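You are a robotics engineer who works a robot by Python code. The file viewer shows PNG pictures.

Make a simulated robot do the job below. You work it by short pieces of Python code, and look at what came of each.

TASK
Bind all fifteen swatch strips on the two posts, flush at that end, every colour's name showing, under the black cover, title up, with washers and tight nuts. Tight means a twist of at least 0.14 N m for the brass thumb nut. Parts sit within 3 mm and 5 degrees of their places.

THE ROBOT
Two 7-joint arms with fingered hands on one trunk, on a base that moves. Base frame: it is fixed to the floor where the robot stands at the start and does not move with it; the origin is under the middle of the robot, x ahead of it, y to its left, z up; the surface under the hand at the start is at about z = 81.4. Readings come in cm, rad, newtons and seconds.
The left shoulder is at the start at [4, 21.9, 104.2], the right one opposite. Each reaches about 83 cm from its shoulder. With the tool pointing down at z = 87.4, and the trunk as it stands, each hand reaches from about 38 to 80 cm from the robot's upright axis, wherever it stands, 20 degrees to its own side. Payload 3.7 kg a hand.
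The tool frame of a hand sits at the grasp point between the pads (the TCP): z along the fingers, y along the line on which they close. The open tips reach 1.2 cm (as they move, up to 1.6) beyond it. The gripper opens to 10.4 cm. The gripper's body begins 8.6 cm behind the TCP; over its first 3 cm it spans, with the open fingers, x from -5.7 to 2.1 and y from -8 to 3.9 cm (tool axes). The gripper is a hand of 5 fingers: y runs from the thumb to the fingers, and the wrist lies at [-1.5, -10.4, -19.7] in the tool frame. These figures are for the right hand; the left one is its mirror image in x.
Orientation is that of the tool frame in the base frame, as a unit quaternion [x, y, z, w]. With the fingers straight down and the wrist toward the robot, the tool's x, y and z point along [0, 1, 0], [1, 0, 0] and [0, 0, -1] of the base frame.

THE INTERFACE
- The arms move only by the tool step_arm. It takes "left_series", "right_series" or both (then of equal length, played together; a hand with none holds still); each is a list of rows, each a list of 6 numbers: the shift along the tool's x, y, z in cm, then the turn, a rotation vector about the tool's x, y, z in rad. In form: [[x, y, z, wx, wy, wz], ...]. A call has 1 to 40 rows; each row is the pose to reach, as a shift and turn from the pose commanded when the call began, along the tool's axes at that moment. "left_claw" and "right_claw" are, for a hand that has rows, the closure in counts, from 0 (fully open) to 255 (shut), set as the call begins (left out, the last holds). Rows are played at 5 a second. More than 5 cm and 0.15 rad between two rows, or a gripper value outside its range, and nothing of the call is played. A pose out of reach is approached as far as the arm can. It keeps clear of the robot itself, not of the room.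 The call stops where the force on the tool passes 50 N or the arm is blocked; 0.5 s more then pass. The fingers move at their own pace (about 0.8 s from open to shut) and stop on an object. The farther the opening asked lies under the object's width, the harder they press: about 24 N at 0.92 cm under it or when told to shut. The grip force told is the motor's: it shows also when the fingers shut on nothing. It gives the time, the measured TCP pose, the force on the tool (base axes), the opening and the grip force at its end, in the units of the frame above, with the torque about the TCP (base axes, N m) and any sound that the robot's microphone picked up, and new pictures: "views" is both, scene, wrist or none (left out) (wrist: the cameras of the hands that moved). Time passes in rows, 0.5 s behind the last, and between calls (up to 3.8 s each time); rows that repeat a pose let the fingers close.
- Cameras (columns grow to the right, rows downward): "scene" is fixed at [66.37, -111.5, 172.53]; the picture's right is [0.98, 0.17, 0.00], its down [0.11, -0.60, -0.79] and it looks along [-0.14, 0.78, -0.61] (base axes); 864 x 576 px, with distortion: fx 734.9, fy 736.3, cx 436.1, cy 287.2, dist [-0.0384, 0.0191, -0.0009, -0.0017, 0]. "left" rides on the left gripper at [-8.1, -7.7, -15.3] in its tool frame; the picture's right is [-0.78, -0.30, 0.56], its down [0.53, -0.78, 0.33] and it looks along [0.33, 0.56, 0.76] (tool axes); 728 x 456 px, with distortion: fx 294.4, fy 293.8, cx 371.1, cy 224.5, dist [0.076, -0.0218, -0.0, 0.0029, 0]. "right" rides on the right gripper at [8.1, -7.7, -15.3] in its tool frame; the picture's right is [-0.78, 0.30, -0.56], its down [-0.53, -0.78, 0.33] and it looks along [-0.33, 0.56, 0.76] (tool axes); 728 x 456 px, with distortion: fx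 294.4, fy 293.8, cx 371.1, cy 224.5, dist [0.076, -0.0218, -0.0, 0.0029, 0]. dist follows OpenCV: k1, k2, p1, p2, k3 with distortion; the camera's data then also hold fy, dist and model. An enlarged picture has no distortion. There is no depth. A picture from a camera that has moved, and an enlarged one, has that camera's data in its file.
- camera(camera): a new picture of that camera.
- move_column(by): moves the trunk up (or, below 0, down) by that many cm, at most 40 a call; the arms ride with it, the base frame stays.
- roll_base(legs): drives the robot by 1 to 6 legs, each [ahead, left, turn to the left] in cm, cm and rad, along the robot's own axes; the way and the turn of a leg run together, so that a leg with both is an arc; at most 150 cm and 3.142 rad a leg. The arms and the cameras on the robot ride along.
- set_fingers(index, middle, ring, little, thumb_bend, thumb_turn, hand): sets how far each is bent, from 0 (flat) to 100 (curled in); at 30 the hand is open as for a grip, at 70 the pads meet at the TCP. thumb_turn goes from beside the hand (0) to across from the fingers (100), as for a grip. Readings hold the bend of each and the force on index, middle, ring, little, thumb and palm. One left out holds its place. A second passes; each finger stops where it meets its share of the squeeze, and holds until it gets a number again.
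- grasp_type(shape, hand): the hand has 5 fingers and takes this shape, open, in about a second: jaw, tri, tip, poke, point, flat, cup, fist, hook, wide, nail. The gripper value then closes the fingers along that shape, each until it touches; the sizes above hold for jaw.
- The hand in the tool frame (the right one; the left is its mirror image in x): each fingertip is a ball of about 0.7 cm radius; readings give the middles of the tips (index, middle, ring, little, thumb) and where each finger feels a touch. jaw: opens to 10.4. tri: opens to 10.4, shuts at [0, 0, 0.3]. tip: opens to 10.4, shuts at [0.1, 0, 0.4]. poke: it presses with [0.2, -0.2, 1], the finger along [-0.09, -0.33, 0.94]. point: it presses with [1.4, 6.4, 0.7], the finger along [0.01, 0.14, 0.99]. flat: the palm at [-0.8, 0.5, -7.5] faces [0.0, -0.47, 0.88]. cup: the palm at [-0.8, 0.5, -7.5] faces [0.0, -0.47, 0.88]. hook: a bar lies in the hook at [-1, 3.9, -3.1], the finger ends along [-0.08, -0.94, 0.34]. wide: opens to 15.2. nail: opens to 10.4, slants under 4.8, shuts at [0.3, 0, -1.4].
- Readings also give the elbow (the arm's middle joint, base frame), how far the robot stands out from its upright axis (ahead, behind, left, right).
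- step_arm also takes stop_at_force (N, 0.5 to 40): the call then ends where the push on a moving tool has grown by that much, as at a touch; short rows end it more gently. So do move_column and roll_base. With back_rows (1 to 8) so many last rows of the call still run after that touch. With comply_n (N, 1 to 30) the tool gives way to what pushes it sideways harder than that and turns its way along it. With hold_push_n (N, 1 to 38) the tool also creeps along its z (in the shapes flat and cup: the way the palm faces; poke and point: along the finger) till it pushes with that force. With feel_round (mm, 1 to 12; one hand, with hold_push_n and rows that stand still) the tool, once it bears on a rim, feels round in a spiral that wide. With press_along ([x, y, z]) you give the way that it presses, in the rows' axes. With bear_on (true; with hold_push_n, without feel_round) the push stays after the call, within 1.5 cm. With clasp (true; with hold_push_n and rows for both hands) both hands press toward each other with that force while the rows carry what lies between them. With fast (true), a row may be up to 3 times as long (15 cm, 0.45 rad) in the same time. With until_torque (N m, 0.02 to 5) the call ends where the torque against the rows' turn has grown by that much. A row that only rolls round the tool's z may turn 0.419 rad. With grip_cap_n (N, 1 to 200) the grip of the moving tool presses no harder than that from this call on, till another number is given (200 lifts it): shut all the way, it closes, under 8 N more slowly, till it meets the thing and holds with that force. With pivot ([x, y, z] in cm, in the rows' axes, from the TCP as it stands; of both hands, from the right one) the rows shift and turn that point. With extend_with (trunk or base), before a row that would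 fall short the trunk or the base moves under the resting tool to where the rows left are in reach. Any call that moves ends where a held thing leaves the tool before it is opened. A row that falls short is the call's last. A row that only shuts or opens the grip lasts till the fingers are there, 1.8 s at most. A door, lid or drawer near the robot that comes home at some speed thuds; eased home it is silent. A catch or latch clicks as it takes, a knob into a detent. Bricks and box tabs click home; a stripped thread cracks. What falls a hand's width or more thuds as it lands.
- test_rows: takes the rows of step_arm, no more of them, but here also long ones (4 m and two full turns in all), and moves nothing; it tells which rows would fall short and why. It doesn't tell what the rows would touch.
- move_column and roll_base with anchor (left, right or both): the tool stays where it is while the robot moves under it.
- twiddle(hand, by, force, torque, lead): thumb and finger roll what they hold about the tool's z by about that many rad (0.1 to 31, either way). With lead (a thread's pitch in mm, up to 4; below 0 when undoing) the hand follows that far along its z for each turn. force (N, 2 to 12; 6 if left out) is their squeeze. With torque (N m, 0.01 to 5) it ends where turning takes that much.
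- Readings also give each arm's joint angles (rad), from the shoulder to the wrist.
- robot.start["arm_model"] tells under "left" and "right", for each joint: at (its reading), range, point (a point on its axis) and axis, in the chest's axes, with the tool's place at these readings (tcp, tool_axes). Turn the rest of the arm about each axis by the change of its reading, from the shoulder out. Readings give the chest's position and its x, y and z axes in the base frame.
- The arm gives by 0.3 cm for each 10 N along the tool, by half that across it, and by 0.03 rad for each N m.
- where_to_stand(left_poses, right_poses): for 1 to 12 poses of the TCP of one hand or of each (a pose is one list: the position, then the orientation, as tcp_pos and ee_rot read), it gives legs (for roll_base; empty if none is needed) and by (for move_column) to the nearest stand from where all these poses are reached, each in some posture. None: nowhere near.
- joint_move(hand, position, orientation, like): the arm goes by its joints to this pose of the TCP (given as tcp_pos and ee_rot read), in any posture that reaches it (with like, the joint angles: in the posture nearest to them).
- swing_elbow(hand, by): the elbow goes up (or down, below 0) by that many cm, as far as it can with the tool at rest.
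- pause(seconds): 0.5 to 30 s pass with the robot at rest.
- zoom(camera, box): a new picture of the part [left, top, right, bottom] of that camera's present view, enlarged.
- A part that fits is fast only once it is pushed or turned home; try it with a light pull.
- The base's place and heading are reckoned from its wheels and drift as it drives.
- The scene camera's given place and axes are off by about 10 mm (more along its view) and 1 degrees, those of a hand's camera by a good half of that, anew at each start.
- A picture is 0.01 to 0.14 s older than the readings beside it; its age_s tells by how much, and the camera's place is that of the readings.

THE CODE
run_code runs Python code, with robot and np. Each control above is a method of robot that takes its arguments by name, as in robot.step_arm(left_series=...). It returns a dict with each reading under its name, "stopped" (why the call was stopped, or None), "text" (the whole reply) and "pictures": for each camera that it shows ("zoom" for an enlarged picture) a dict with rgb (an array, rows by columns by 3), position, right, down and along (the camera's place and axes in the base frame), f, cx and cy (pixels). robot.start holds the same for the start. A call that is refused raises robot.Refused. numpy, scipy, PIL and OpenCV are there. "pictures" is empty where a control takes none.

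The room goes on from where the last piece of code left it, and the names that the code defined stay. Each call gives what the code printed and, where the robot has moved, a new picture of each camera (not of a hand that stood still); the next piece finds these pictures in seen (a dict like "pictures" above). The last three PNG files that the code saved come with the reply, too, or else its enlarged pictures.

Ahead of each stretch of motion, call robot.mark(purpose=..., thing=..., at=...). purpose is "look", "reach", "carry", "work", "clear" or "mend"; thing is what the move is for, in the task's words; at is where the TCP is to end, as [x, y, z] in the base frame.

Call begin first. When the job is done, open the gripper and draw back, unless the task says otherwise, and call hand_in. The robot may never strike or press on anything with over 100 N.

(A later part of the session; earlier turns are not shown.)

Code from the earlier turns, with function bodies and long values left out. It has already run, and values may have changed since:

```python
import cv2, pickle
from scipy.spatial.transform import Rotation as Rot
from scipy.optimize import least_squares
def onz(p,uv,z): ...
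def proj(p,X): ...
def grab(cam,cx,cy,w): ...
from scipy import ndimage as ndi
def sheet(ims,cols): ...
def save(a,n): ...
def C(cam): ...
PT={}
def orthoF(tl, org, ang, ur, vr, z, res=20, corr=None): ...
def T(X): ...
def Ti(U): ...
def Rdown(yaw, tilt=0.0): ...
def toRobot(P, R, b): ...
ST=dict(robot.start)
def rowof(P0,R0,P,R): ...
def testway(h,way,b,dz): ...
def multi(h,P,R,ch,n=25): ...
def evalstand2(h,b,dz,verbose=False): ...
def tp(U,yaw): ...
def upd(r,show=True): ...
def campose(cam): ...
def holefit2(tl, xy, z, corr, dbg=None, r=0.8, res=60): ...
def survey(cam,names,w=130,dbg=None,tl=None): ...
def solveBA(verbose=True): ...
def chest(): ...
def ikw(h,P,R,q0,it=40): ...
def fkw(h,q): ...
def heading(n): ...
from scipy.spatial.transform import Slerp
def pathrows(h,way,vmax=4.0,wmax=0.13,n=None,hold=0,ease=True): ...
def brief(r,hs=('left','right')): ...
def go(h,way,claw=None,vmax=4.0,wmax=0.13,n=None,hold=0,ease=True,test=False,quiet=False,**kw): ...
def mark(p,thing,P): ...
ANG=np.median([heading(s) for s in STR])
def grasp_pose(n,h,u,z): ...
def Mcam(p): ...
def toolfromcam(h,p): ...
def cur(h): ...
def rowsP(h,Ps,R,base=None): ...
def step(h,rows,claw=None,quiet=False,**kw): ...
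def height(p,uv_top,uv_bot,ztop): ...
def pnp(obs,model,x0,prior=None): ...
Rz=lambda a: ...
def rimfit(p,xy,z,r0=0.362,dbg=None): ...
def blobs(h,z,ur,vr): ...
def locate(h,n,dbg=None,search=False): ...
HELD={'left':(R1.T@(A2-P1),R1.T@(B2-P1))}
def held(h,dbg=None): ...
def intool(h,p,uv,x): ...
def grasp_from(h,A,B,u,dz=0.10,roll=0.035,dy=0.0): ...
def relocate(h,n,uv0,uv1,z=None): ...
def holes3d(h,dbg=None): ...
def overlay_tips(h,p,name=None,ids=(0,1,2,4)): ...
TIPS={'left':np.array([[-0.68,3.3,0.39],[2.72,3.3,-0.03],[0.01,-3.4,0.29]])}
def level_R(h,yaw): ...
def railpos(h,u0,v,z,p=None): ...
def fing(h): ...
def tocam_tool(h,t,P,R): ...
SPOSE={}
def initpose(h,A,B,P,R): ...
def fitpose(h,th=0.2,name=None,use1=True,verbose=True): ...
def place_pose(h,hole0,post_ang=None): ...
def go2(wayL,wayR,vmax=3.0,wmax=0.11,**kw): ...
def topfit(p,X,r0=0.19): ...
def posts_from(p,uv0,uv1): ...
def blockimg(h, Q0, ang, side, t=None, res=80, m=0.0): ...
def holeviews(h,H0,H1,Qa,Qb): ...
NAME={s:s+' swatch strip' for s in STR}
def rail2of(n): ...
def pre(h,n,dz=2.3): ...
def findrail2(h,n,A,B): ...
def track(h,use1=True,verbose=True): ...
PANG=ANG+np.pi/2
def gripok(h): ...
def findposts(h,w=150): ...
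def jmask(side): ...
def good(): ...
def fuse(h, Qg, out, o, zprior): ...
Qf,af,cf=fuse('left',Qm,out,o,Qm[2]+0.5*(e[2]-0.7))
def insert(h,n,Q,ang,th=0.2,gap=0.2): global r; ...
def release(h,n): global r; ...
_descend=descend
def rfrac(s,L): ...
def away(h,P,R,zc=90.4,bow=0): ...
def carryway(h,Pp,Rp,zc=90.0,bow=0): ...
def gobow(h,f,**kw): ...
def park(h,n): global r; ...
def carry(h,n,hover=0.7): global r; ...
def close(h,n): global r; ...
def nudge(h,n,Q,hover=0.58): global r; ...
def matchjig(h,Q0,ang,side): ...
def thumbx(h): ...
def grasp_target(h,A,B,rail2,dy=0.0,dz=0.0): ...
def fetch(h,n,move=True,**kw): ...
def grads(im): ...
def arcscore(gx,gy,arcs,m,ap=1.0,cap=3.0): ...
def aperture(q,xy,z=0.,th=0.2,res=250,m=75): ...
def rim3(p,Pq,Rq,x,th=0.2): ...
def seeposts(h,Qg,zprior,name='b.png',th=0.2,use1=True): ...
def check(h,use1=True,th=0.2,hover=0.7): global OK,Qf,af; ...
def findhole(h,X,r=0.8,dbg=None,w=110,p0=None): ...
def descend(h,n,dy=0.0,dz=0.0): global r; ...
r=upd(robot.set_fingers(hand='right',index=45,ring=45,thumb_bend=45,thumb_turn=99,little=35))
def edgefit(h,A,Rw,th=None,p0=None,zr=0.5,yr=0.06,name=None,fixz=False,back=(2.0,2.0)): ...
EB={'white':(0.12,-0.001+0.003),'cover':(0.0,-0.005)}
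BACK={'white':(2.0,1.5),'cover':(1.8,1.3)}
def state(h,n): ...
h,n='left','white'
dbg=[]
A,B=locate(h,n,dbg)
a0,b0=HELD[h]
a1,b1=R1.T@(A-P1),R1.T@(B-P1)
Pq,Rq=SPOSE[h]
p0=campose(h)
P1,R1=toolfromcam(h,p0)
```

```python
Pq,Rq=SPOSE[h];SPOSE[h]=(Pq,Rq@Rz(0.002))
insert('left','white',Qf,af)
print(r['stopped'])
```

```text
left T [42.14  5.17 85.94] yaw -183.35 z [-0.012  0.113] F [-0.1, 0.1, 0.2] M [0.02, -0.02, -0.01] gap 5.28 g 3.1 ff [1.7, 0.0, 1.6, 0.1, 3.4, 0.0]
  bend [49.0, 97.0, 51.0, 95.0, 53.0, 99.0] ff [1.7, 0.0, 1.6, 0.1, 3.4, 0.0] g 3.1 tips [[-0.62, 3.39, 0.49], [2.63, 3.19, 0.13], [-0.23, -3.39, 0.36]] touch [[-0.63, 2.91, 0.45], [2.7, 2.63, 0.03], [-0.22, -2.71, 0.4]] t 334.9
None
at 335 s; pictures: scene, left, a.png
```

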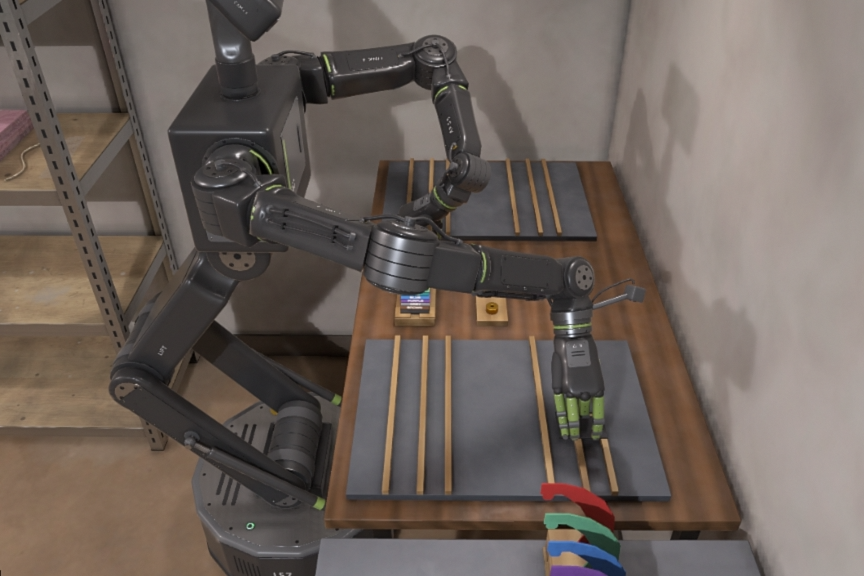

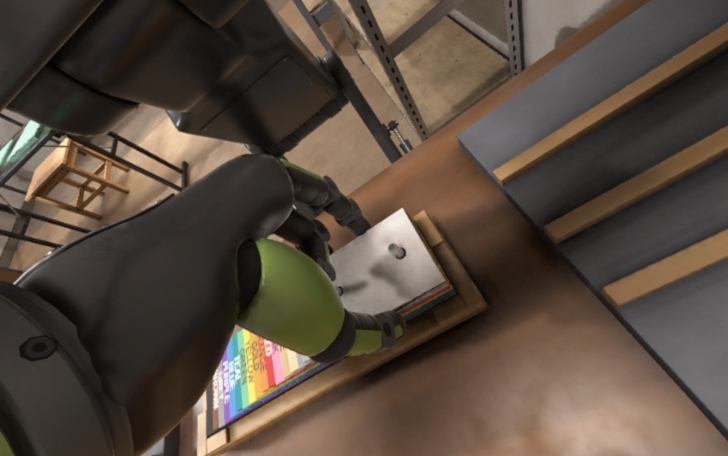

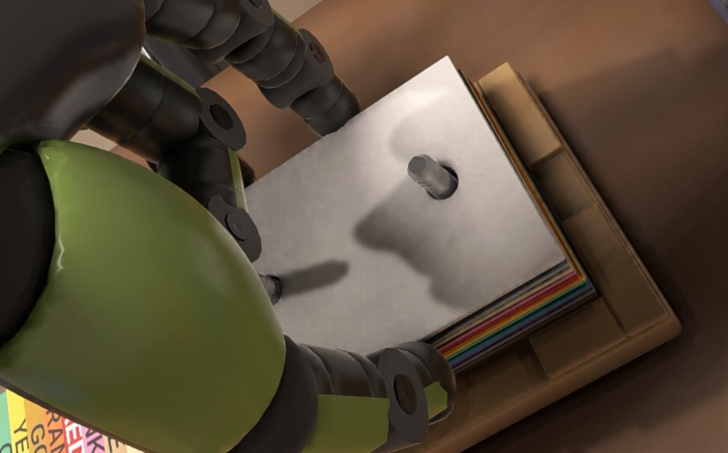

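```python
release('left','white'); COUNT=15
Pw=Ti([50,31,93]);Rw_=level_R('left',ANG+np.radians(115));mark('clear',NAME['white'],Pw)
P0,R0=cur('left');sl=Slerp([0,1],Rot.from_matrix([R0,Rw_]))
r=go('left',[(P0+[0,0,3.0],R0),(P0+(Pw-P0)*0.2+[0,0,3.5],sl(0.15).as_matrix()),(P0+(Pw-P0)*0.6+[0,0,2],sl(0.6).as_matrix()),(Pw,Rw_)],vmax=4,test=True)
h,n='right','cover'
q=C(h)(campose(h));t=C(h)(grab(h,*proj(q,PT['cover0']),110));save(t['rgb'],'a.png')
for th in (0.15,0.2,0.25,0.3,0.35,0.4): print(th,aperture(t,PT['cover0'][:2]+Ti([-0.05,-0.3,0])[:2],82.66,th=th,m=110))
z=robot.zoom(camera='scene',box=[370,225,520,335]);save(z['pictures']['zoom']['rgb'],'b.png')
```

```text
bend [45.0, 97.0, 45.0, 95.0, 44.0, 100.0] ff [0.0, 0.0, 0.1, 0.0, 0.0, 0.1] g 0.2 tips [[-0.61, 3.93, 0.34], [2.76, 3.93, 0.12], [-0.06, -4.13, 0.34]] touch [] t 336.0
left T [50.02 31.11 92.91] yaw 115.24 z [0.098 0.074] F [0.5, 0.0, 0.0] M [0.0, -0.02, -0.03] gap 6.55 g 0.0 ff [0.1, 0.1, 0.0, 0.0, 0.0, 0.0]
0.15 (array([ 78.135, -29.388]), 310.5848083496094)
0.2 (array([ 78.139, -29.38 ]), 416.3855895996094)
0.25 (array([ 78.135, -29.396]), 480.39068603515625)
0.3 (array([ 78.131, -29.404]), 344.41998291015625)
0.35 (array([ 78.131, -29.388]), 301.07647705078125)
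0.4 (array([ 78.131, -29.388]), 300.1885681152344)
at 339 s; pictures: scene, left, a.png, b.png
```

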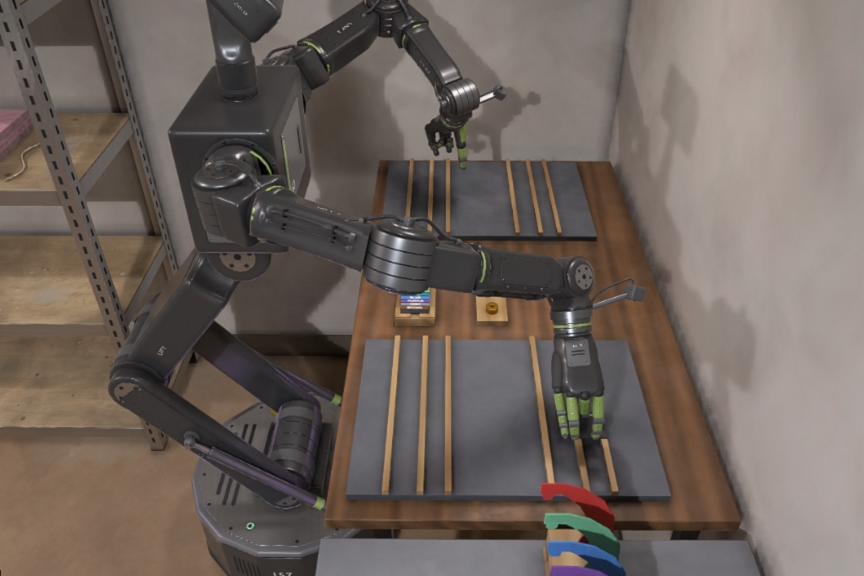

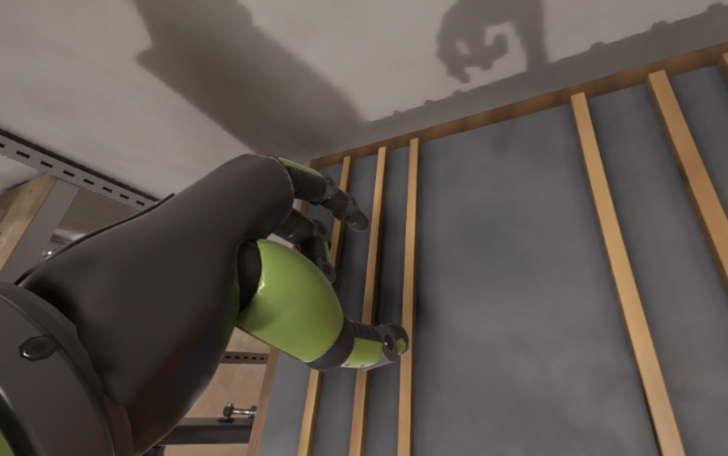

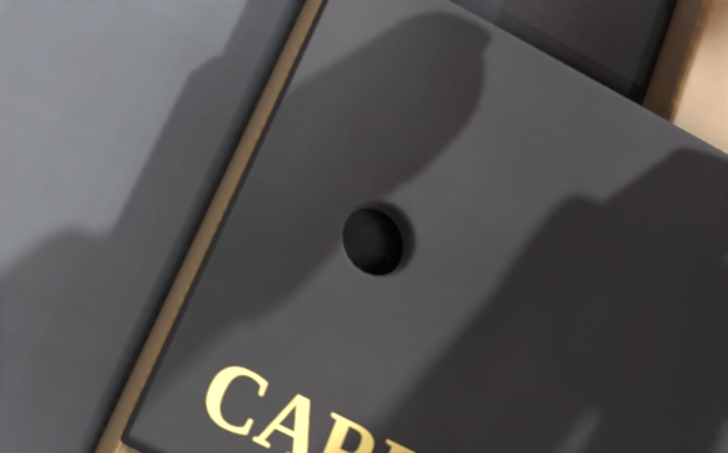

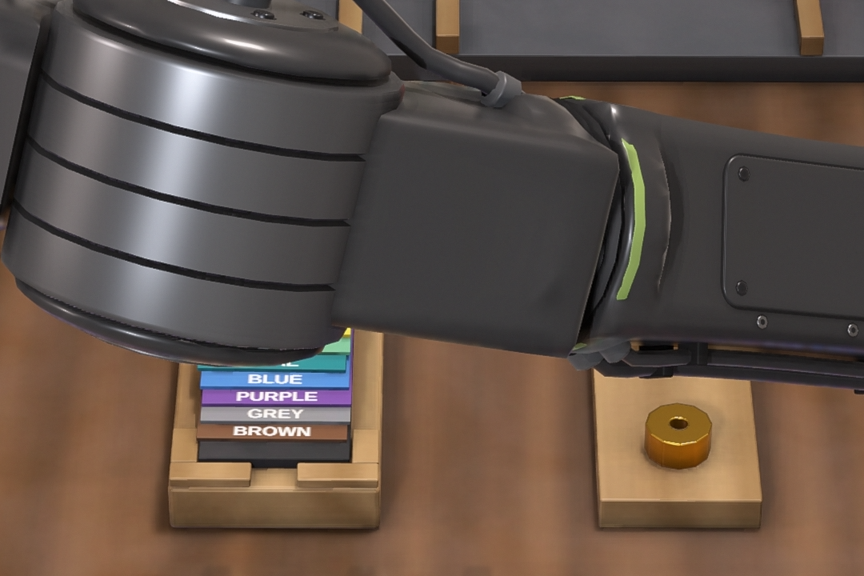

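```python
TH=0.24;print(ST['right_bend'],ST['right_fingertips']);thumbx(h)
A,B=locate(h,n);print(T(A),T(B));PT[n+'0'],PT[n+'1']=A,B
ang=np.arctan2(*(A-B)[[1,0]])
A1,R1=edgefit(h,A,Rz(ang),back=BACK[n]);EB['cover']=(A[2]-A1[2],ang-np.arctan2(R1[1,0],R1[0,0]));print(EB)
print('rail',findrail2(h,n,A,B))
```

```text
[45.0, 97.0, 45.0, 37.0, 45.0, 99.0] [[0.58, 3.89, 0.45], [-1.02, -0.97, -5.32], [-2.75, 3.97, 0.03], [-4.18, 5.11, -1.59], [0.08, -4.07, 0.22]]
   aperture used 482 0.85
   aperture used 290 0.75
cover rim 0.378 0.378 inl 0.7 0.7 z 82.654
[ 72.429 -41.511  82.654] [ 67.632 -41.513  82.654]
  edges: dz -0.070 yaw 0.0010 [4.94 2.21 2.43 3.04 4.2 ]
{'white': (0.03, 0.0), 'cover': (np.float64(0.06999999999999318), np.float64(-0.0010000000000000009))}
rail 3 [73.45 73.45]
rail 69.27750000000056
at 339 s; pictures: 1374_zoom.png, 1376_zoom.png, 1378_zoom.png
```

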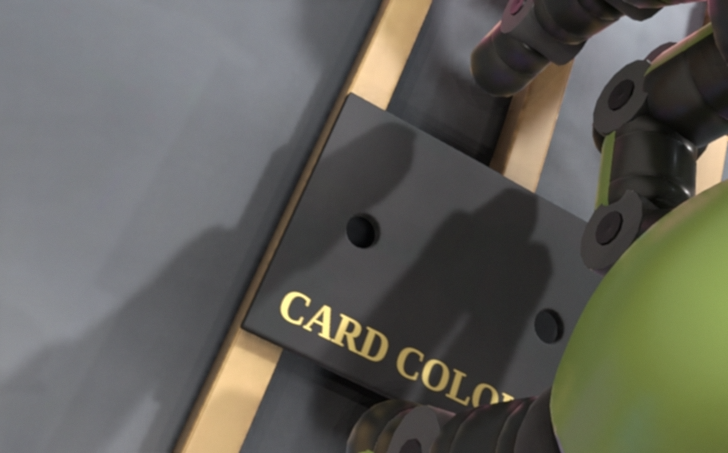

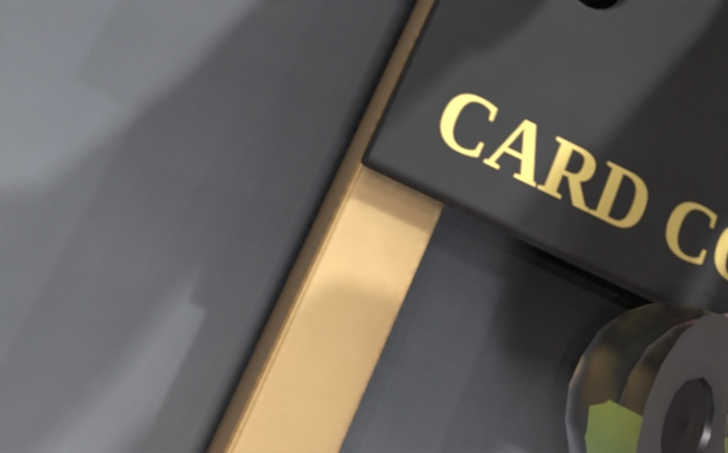

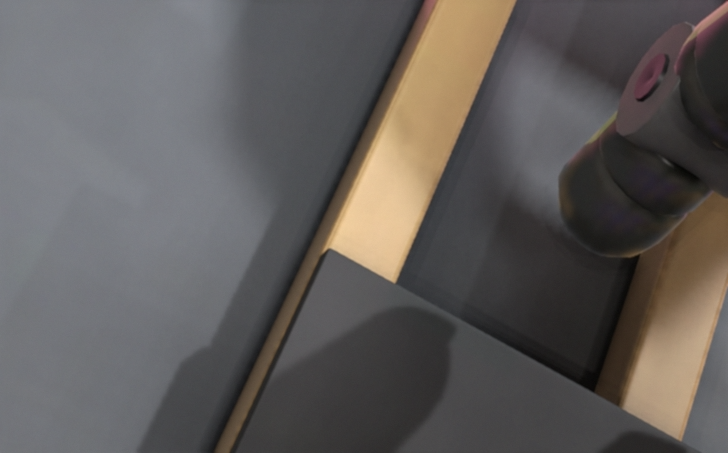

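```python
EB['cover']=(0.03,-0.001)
_descend(h,n,dz=-0.06)
P1,R1=cur(h);print('tips',np.mean([(P1+R1@t)[2] for t in TIPS[h]])-PT[n+'0'][2], 'abs',np.mean([(P1+R1@t)[2] for t in TIPS[h]]))
```

```text
aperture used 490 0.79
   aperture used 291 0.75
cover rim 0.378 0.378 inl 0.7 0.7 z 82.641
rail 3 [73.44 73.45]
right T [ 70.72 -41.66  82.83] yaw -89.48 z [0.121 0.017] F [0.3, 0.5, -0.3] M [0.0, -0.02, -0.04] gap 6.57 g 0.1 ff [0.0, 0.0, 0.0, 0.0, 0.0, 0.0]
   aperture used 433 0.72
  edges: dz 0.010 yaw 0.0020 [4.22 2.09 2.53 3.57 4.61]
cover z 82.681 rim 0.378 0.7 holes in tool [1.789 0.05  0.366] [-2.972  0.017 -0.219] tips rel top [-0.22, -0.21, -0.08]
tips -0.16870893061575032 abs 82.51254104292853
at 341 s; pictures: scene, right, a.png
```

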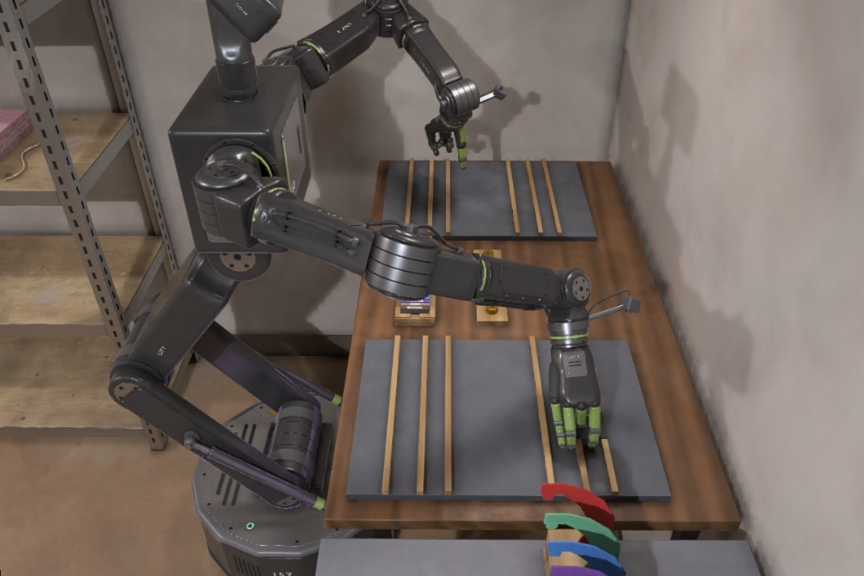

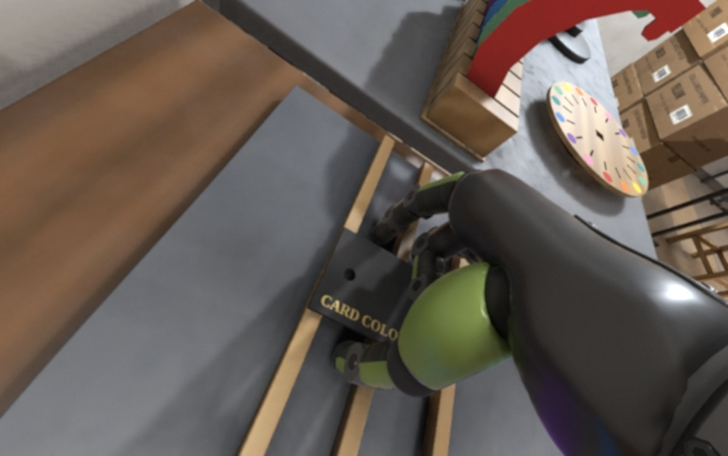

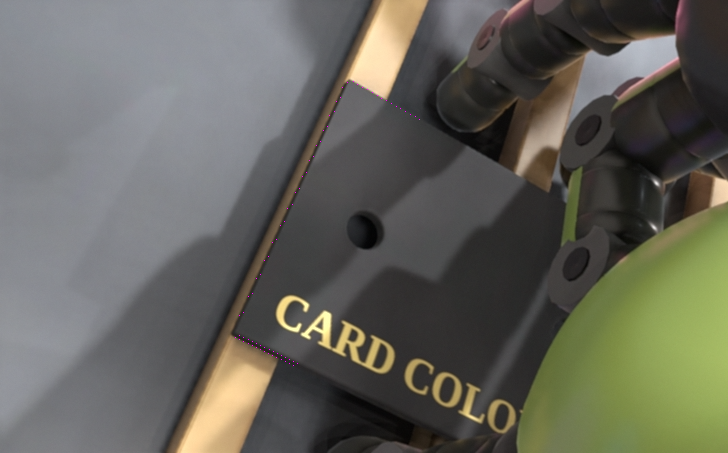

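```python
close(h,n);gripok(h)
carry(h,n);check(h,use1=False,th=0.24)
Pq,Rq=SPOSE[h];p0=campose(h);P1,R1=toolfromcam(h,p0);edgefit(h,P1+R1@Pq,R1@Rq,p0=p0,name='a.png',zr=0.16,yr=0.03,back=BACK[n]);print(Pq,Rq[:,0])
```

```text
bend [48.0, 97.0, 49.0, 37.0, 52.0, 99.0] ff [2.1, 0.0, 1.5, 0.0, 3.5, 0.1] g 3.4 tips [[0.53, 3.65, 0.33], [-2.82, 3.38, 0.06], [0.16, -3.25, 0.31]] touch [[0.63, 2.97, 0.39], [-2.83, 2.94, 0.09], [0.08, -2.61, 0.22]] t 342.5
   aperture used 421 0.74
  edges: dz -0.040 yaw -0.0390 [4.29 1.99 2.42 3.05 4.62]
cover z 82.671 rim 0.378 0.7 holes in tool [1.786 0.341 0.396] [-2.97   0.119 -0.19 ] tips rel top [-0.08, -0.22, -0.13]
right T [42.04  6.41 87.58] yaw 1.91 z [-0.024  0.116] F [0.8, -0.4, 0.0] M [0.02, -0.01, -0.02] gap 5.29 g 3.9 ff [2.0, 0.1, 1.4, 0.0, 3.4, 0.0]
  bend [48.0, 97.0, 49.0, 37.0, 52.0, 100.0] ff [2.0, 0.1, 1.4, 0.0, 3.4, 0.0] g 3.9 tips [[0.53, 3.65, 0.33], [-2.82, 3.38, 0.06], [0.08, -3.2, 0.27]] touch [[0.59, 3.02, 0.35], [-2.77, 2.82, 0.13], [0.09, -2.55, 0.28]] t 347.2
   hole 0 aperture [ 0.02  -0.012] 271 rim [ 0.006 -0.017] 0.396 0.96
track: change [ 0.007  0.012 -0.002 -0.    -0.002] cost 0.0 holes 1
jig match 0.64 shift [ 0.05  -0.013  0.   ]
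posts: score 100 du 0.028 dv 0.076 dz -0.07 dyaw 0.000
hole0-post [0.13  0.513 0.603]
OK False
  edges: dz -0.040 yaw 0.0080 [5.41 2.49 2.78 4.1  4.55]
[1.793 0.356 0.393] [0.991 0.049 0.122]
at 347 s; pictures: scene, right, b.png, a.png
```

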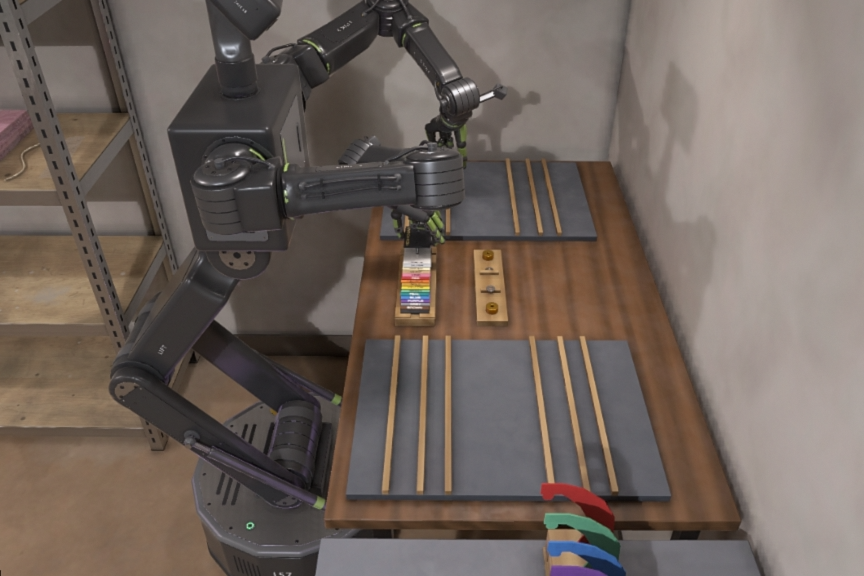

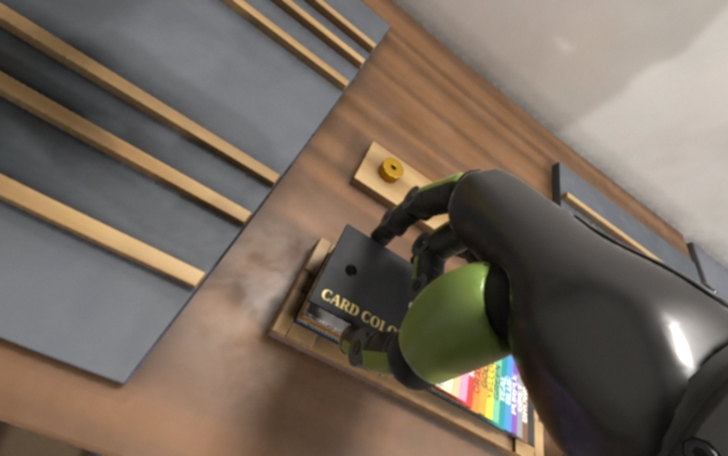

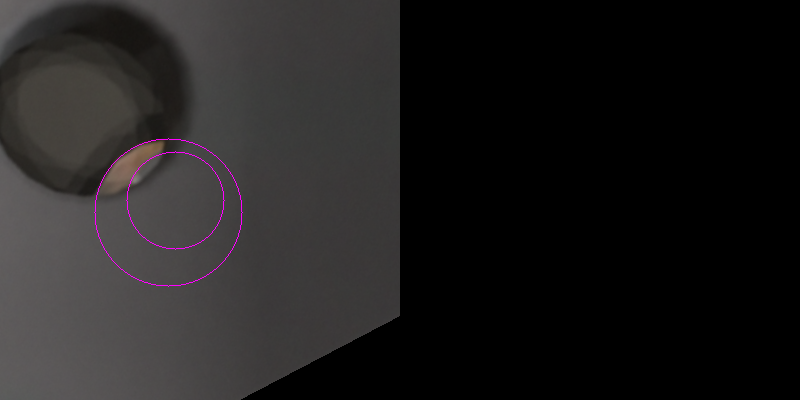

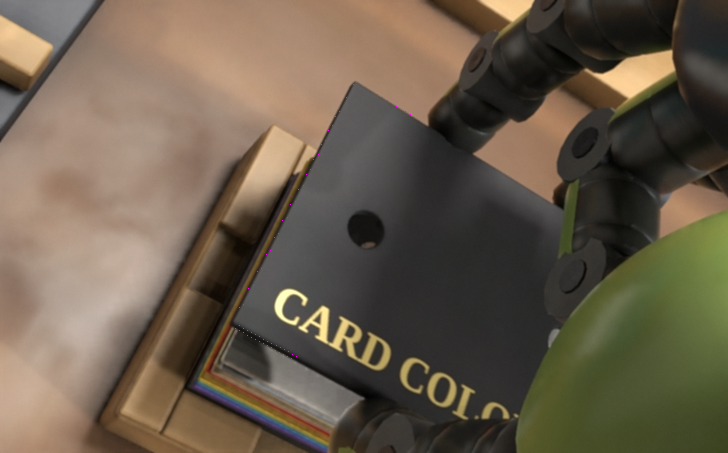

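```python
Pq,Rq=SPOSE[h];SPOSE[h]=(Pq,Rq@Rz(0.006))
nudge(h,n,Qf+Ti([0,0.12,0]),hover=0.6);check(h,use1=False,th=0.24,hover=0.6)
Pq,Rq=SPOSE[h];p0=campose(h);P1,R1=toolfromcam(h,p0);A1,Re=edgefit(h,P1+R1@Pq,R1@Rq,p0=p0,name='a.png',zr=0.16,yr=0.03,back=BACK[n]);print(Pq,Rq[:,0],np.arctan2(Re[1,0],Re[0,0])-PANG)
```

```text
hole 0 aperture [0.012 0.008] 270 rim [ 0.003 -0.003] 0.396 0.93
track: change [ 0.003  0.002 -0.    -0.    -0.   ] cost 0.0 holes 1
jig match 0.64 shift [0.    0.088 0.   ]
posts: score 284 du 0.060 dv 0.052 dz -0.09 dyaw 0.000
hole0-post [-0.285  0.069  0.569]
OK True
  edges: dz -0.030 yaw 0.0090 [5.5  2.52 1.75 4.38 4.96]
[1.796 0.359 0.393] [0.992 0.043 0.122] 0.009010957979779688
at 348 s; pictures: scene, right, b.png, a.png
```

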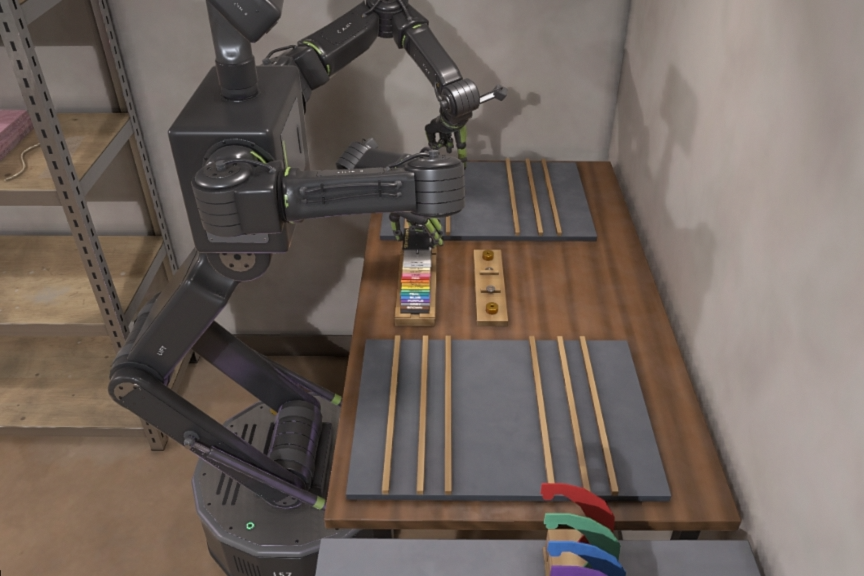

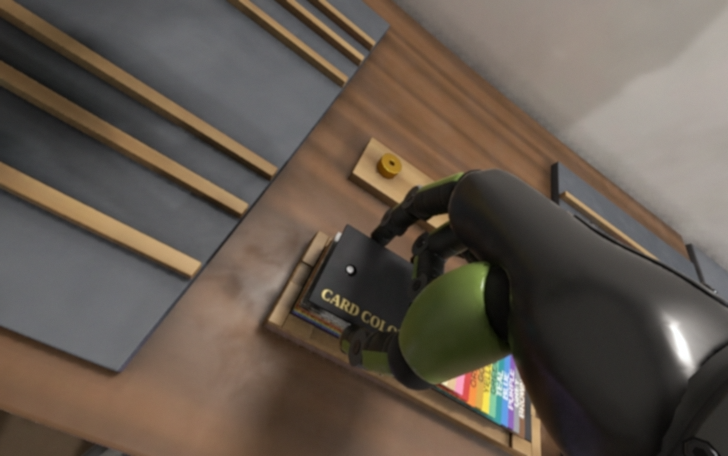

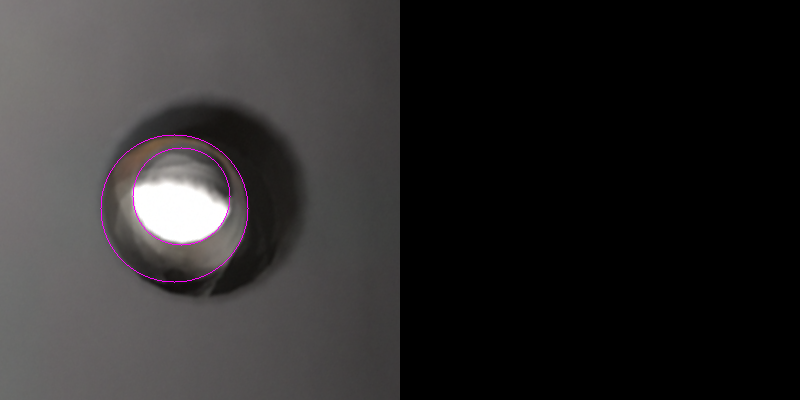

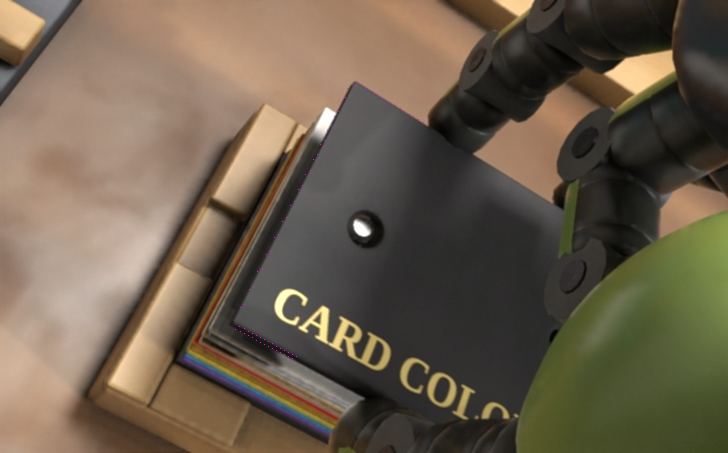

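```python
def stripview(h,xr,yr,res=150,w=150,dz=0):
    Pq,Rq=SPOSE[h];p0=campose(h);P1,R1=toolfromcam(h,p0);q=C(h)(p0);A=P1+R1@Pq;Rw=R1@Rq
    xs=np.arange(xr[1],xr[0],-1/res);ys=np.arange(yr[1],yr[0],-1/res)
    X,Y=np.meshgrid(xs,ys,indexing='ij');W=A+np.stack([X,Y,0*X+dz],-1)@Rw.T
    t=C(h)(grab(h,*proj(q,W.mean((0,1))),w));uv=proj(t,W).astype(np.float32)
    return cv2.remap(t['rgb'],uv[...,0],uv[...,1],cv2.INTER_CUBIC),xs,ys
im,xs,ys=stripview(h,(-5.4,1.9),(-3.3,3.3),res=110,w=250)
im=(255*(im/255.)**0.6).astype(np.uint8)
for y in (-2.78,2.78): im[::6,np.argmin(abs(ys-y))]=(255,0,255)
im[np.argmin(abs(xs-1.49)),::6]=(255,0,255)
for x in (0,-4.797): cv2.circle(im,(int(np.argmin(abs(ys))),int(np.argmin(abs(xs-x)))),int(0.36*110),(255,0,255),1)
save(im,'a.png')
im,xs,ys=stripview(h,(-5.5,-4.1),(-.7,.7),res=400,w=100);im=(255*(im/255.)**0.5).astype(np.uint8);cv2.circle(im,(280,279),144,(255,0,255),1);save(im,'b.png')
```

```text
at 348 s; pictures: a.png, b.png
```

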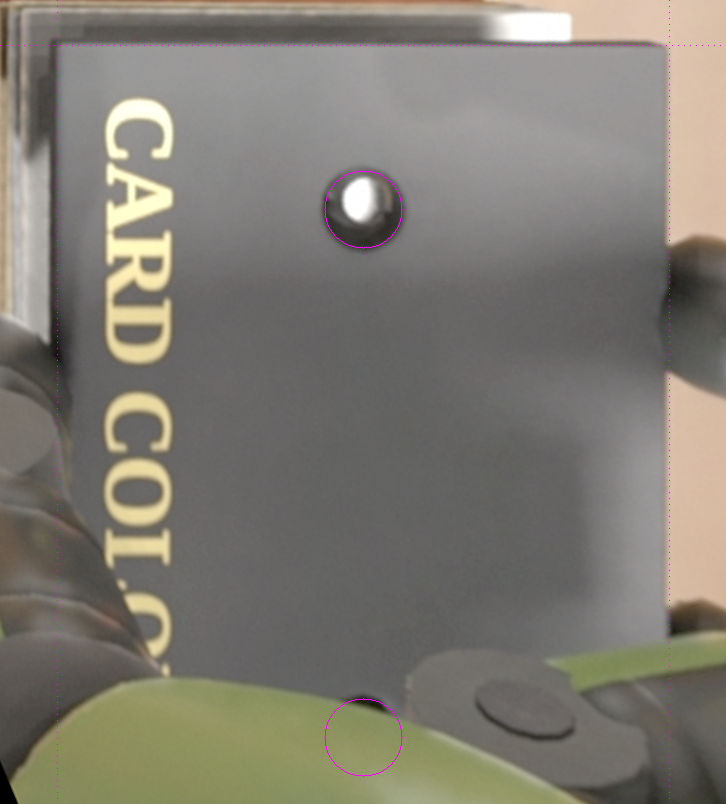

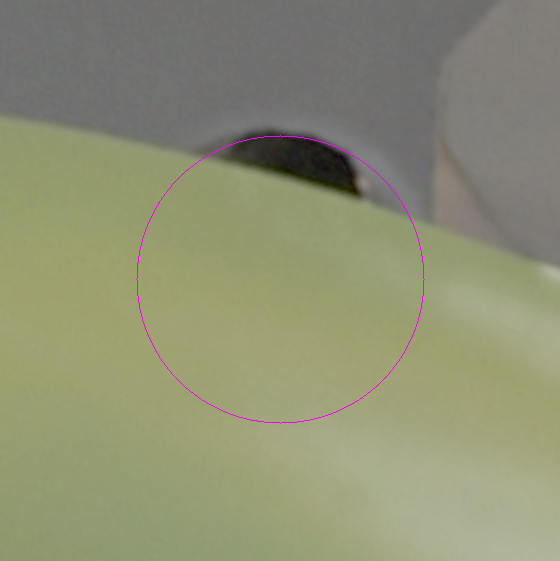

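```python
insert('right','cover',Qf,af,th=0.24)
print(r['stopped'])
```

```text
STOPPED: stopped in row 7 (right hand): the held thing left the tool; the commanded pose is now the measured one
right T [41.94  6.01 86.17] yaw 2.74 z [-0.028  0.12 ] F [-1.0, 0.1, 1.7] M [0.05, 0.01, 0.0] gap 4.95 g 0.7 ff [0.7, 0.0, 0.2, 0.0, 0.5, 0.0]
['stopped in row 7 (right hand): the held thing left the tool; the commanded pose is now the measured one']
  bend [49.0, 97.0, 51.0, 39.0, 53.0, 100.0] ff [0.7, 0.0, 0.2, 0.0, 0.5, 0.0] g 0.7 tips [[0.59, 3.37, 0.4], [-2.76, 3.25, 0.05], [0.07, -3.06, 0.36]] touch [[0.6, 3.03, 0.52], [0.09, -2.66, 0.57]] t 350.0
stopped in row 7 (right hand): the held thing left the tool; the commanded pose is now the measured one
at 350 s; pictures: scene, right, a.png
```

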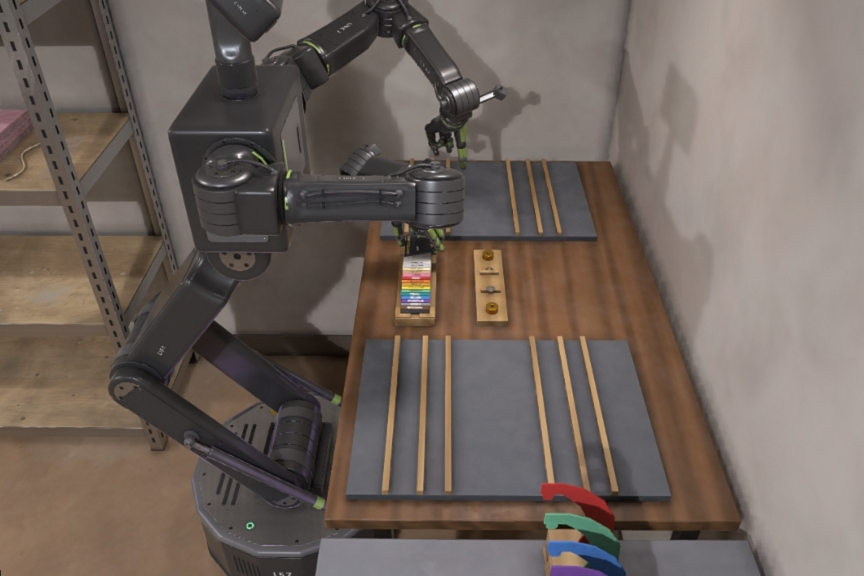

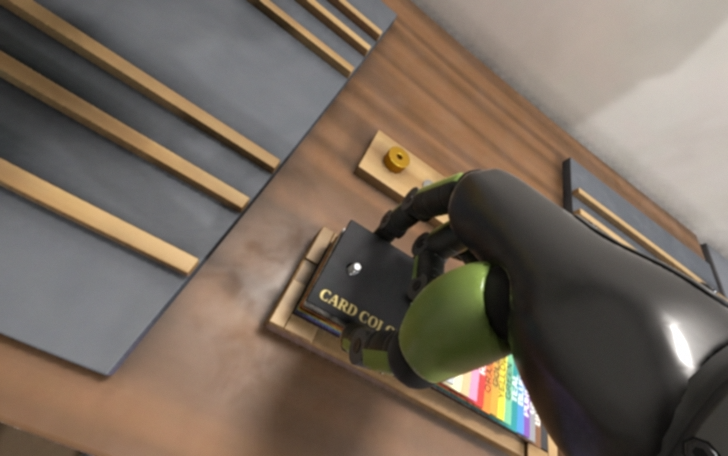

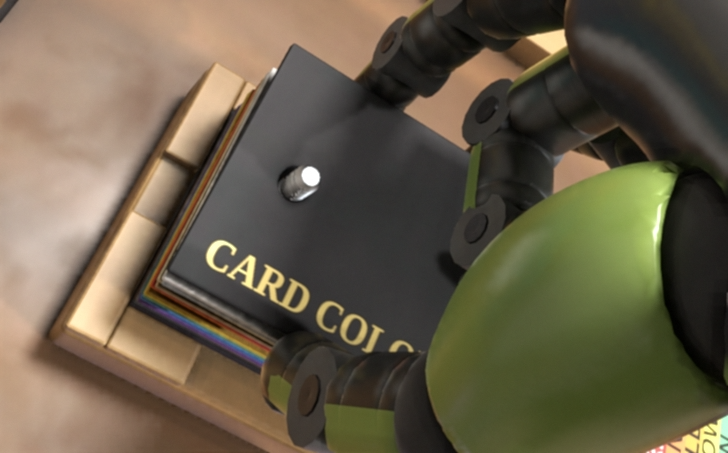

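```python
release('right','cover');TH=0.2
z=robot.zoom(camera='right',box=[240,180,480,360]);save(z['pictures']['zoom']['rgb'],'a.png')
z=robot.zoom(camera='scene',box=[370,225,520,335]);save(z['pictures']['zoom']['rgb'],'b.png')
```

```text
bend [45.0, 97.0, 45.0, 37.0, 45.0, 98.0] ff [0.0, 0.1, 0.0, 0.0, 0.0, 0.0] g 0.2 tips [[0.57, 3.86, 0.31], [-2.67, 4.0, 0.18], [0.22, -4.11, 0.27]] touch [] t 351.8
at 352 s; pictures: scene, right, a.png, b.png
```

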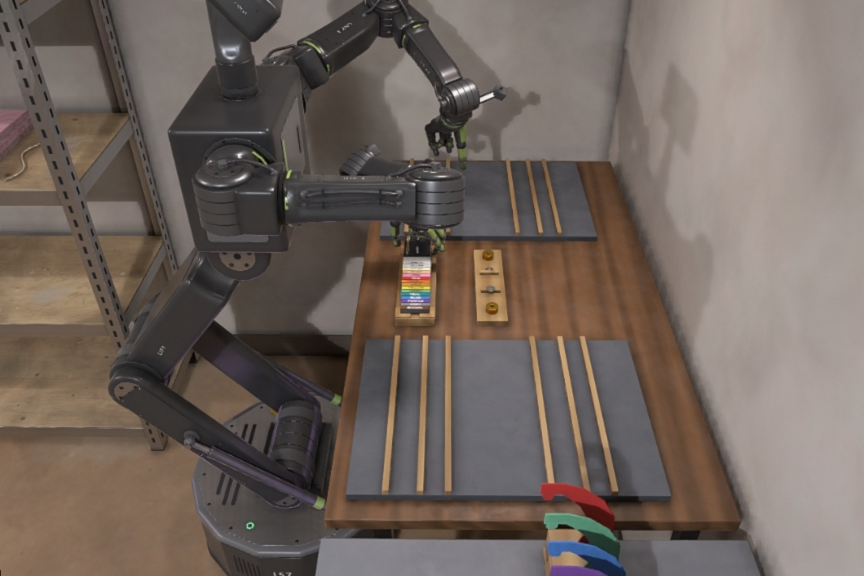

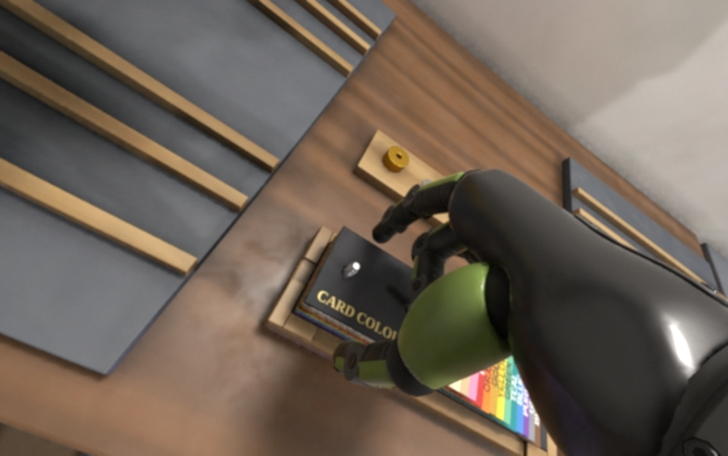

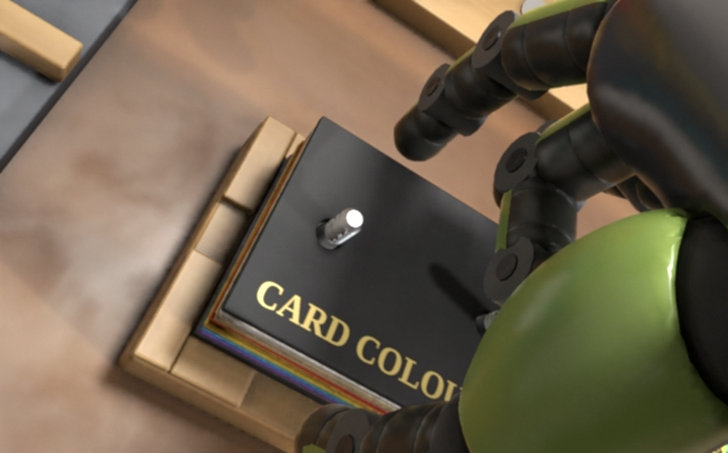

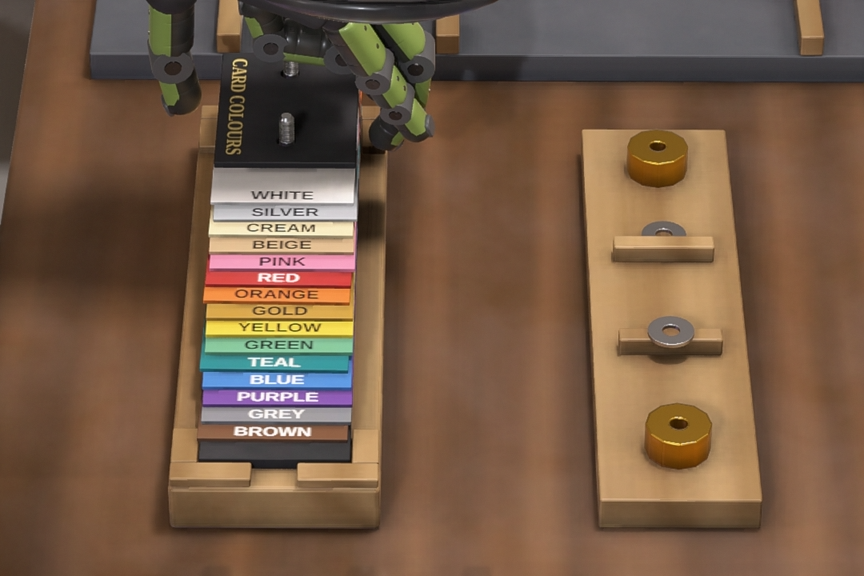

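```python
h='right'
print({k:T(PT[k]) for k in ['wL','wR','nutL','nutR']})
Rn=Rdown(ANG);Pn=Ti([57.26,2.0,86.3]);mark('reach','washer',Pn)
P0,R0=cur(h);sl=Slerp([0,1],Rot.from_matrix([R0,Rn]))
r=go(h,[(P0+[0,0,2.0],R0),(P0+(Pn-P0)*0.2+[0,0,3.0],sl(0.2).as_matrix()),(P0+(Pn-P0)*0.65+[0,0,2.3],sl(0.7).as_matrix()),(Pn,Rn)],vmax=3,test=True,grip_cap_n=30)
r=upd(robot.grasp_type(shape='nail',hand=h));print(r['text'][:200]);print(ST['right_bend'],ST['right_fingertips'],ST['right_finger_gap'])
```

```text
{'wL': array([57.265,  2.261, 81.579]), 'wR': array([57.179, -5.082, 82.391]), 'nutL': array([57.176,  6.901, 82.646]), 'nutR': array([ 57.185, -11.093,  82.649])}
right T [57.28  2.18 86.38] yaw -0.0 z [ 0. -0.] F [-0.5, 0.2, -0.4] M [-0.01, 0.03, 0.04] gap 6.53 g 0.1 ff [0.1, 0.0, 0.0, 0.0, 0.0, 0.0]
t: 354.8
left_tcp_pos: [44.48, 38.63, 92.9]
left_ee_rot: [-0.296, 0.953, 0.02, 0.057]
left_force: [0.5, 0.1, -1.0]
left_torque: [0.02, -0.03, 0.02]
left_finger_gap: 6.55
left_grasp_force: 0.1
left_sha
[31.0, 94.0, 93.0, 93.0, 34.0, 98.0] [[0.01, 5.71, 0.36], [-0.93, -0.4, -4.8], [-2.51, -0.63, -5.25], [-3.57, -0.96, -5.74], [0.01, -5.9, 0.22]] 9.72
at 355 s; pictures: scene, right
```

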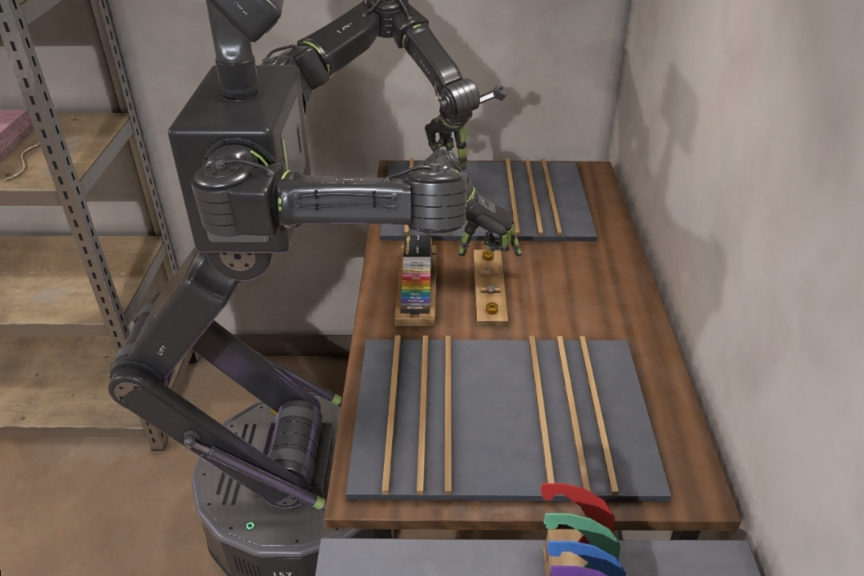

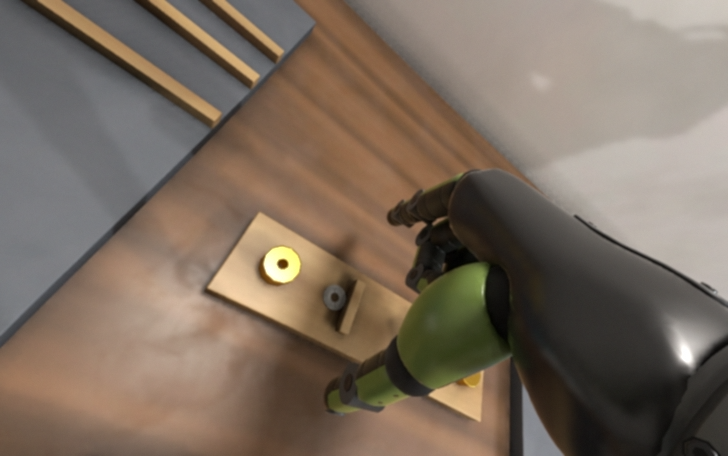

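```python
p0=campose(h);q=C(h)(p0);t=C(h)(grab(h,*proj(q,PT['wL']),100));save(t['rgb'],'a.png')
def circfit(t,c,z,r0,dr=0.15,arc=None,sign=0):
    img=cv2.GaussianBlur(t['rgb'].astype(np.float32),(0,0),1.0);xy=np.array(c[:2],float);r=r0
    an=np.arange(90)*np.pi/45;D=np.stack([np.cos(an),np.sin(an)],1)
    if arc is not None:
        to=t['position'][:2]-xy;to/=np.linalg.norm(to);D=D[(D@to>=arc[0])&(D@to<=arc[1])]
    for it,d in enumerate((dr,dr*0.6,dr*0.4)):
        rs=np.arange(r-d,r+d,0.004)
        X=np.concatenate([xy+D[:,None,:]*rs[None,:,None],np.full((len(D),len(rs),1),z)],-1);uv=proj(t,X).astype(np.float32)
        pr=cv2.remap(img,uv[...,0],uv[...,1],cv2.INTER_LINEAR);g=np.linalg.norm(ndi.gaussian_filter1d(pr,2,axis=1,order=1),axis=2)
        pts=xy+D*rs[g.argmax(1),None]
        s=least_squares(lambda x:np.r_[(np.linalg.norm(pts-x[:2],axis=1)-x[2])/0.01,(x[2]-r0)/0.05],np.r_[xy,r],loss='cauchy');xy,r=s.x[:2],s.x[2]
    return np.r_[xy,z],r,np.mean(np.abs(np.linalg.norm(pts-xy,axis=1)-r)<0.02)
c=onz(q,(335,297),81.58)
for r0,arc in ((0.9,None),(0.9,(-1,0.2)),(0.33,None),(0.33,(0,1))):
    c1,rr,inl=circfit(t,c,81.58,r0,arc=arc);print(T(c1),rr,inl)
save(orthoF([t],c,ANG,(-2.5,2.5),(-2.5,2.5),81.58,120),'b.png')
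t=C(h)(grab(h,*proj(q,PT['nutL']),100));c=onz(q,(283,263),82.65)
for r0,arc in ((1.18,None),(0.32,None)):
    c1,rr,inl=circfit(t,c,82.65,r0,arc=arc);print('nut',T(c1),rr,inl)
save(t['rgb'],'c.png')
```

```text
[57.262  2.401 81.58 ] 0.8914964383060457 1.0
[57.261  2.401 81.58 ] 0.8916385521247359 1.0
[57.26   2.405 81.58 ] 0.34232550611229895 1.0
[57.258  2.409 81.58 ] 0.3389700009873406 1.0
nut [57.151  7.029 82.65 ] 1.1467717999592546 0.8333333333333334
nut [57.15  7.03 82.65] 0.390142199475835 0.7222222222222222
at 355 s; pictures: a.png, b.png, c.png
```

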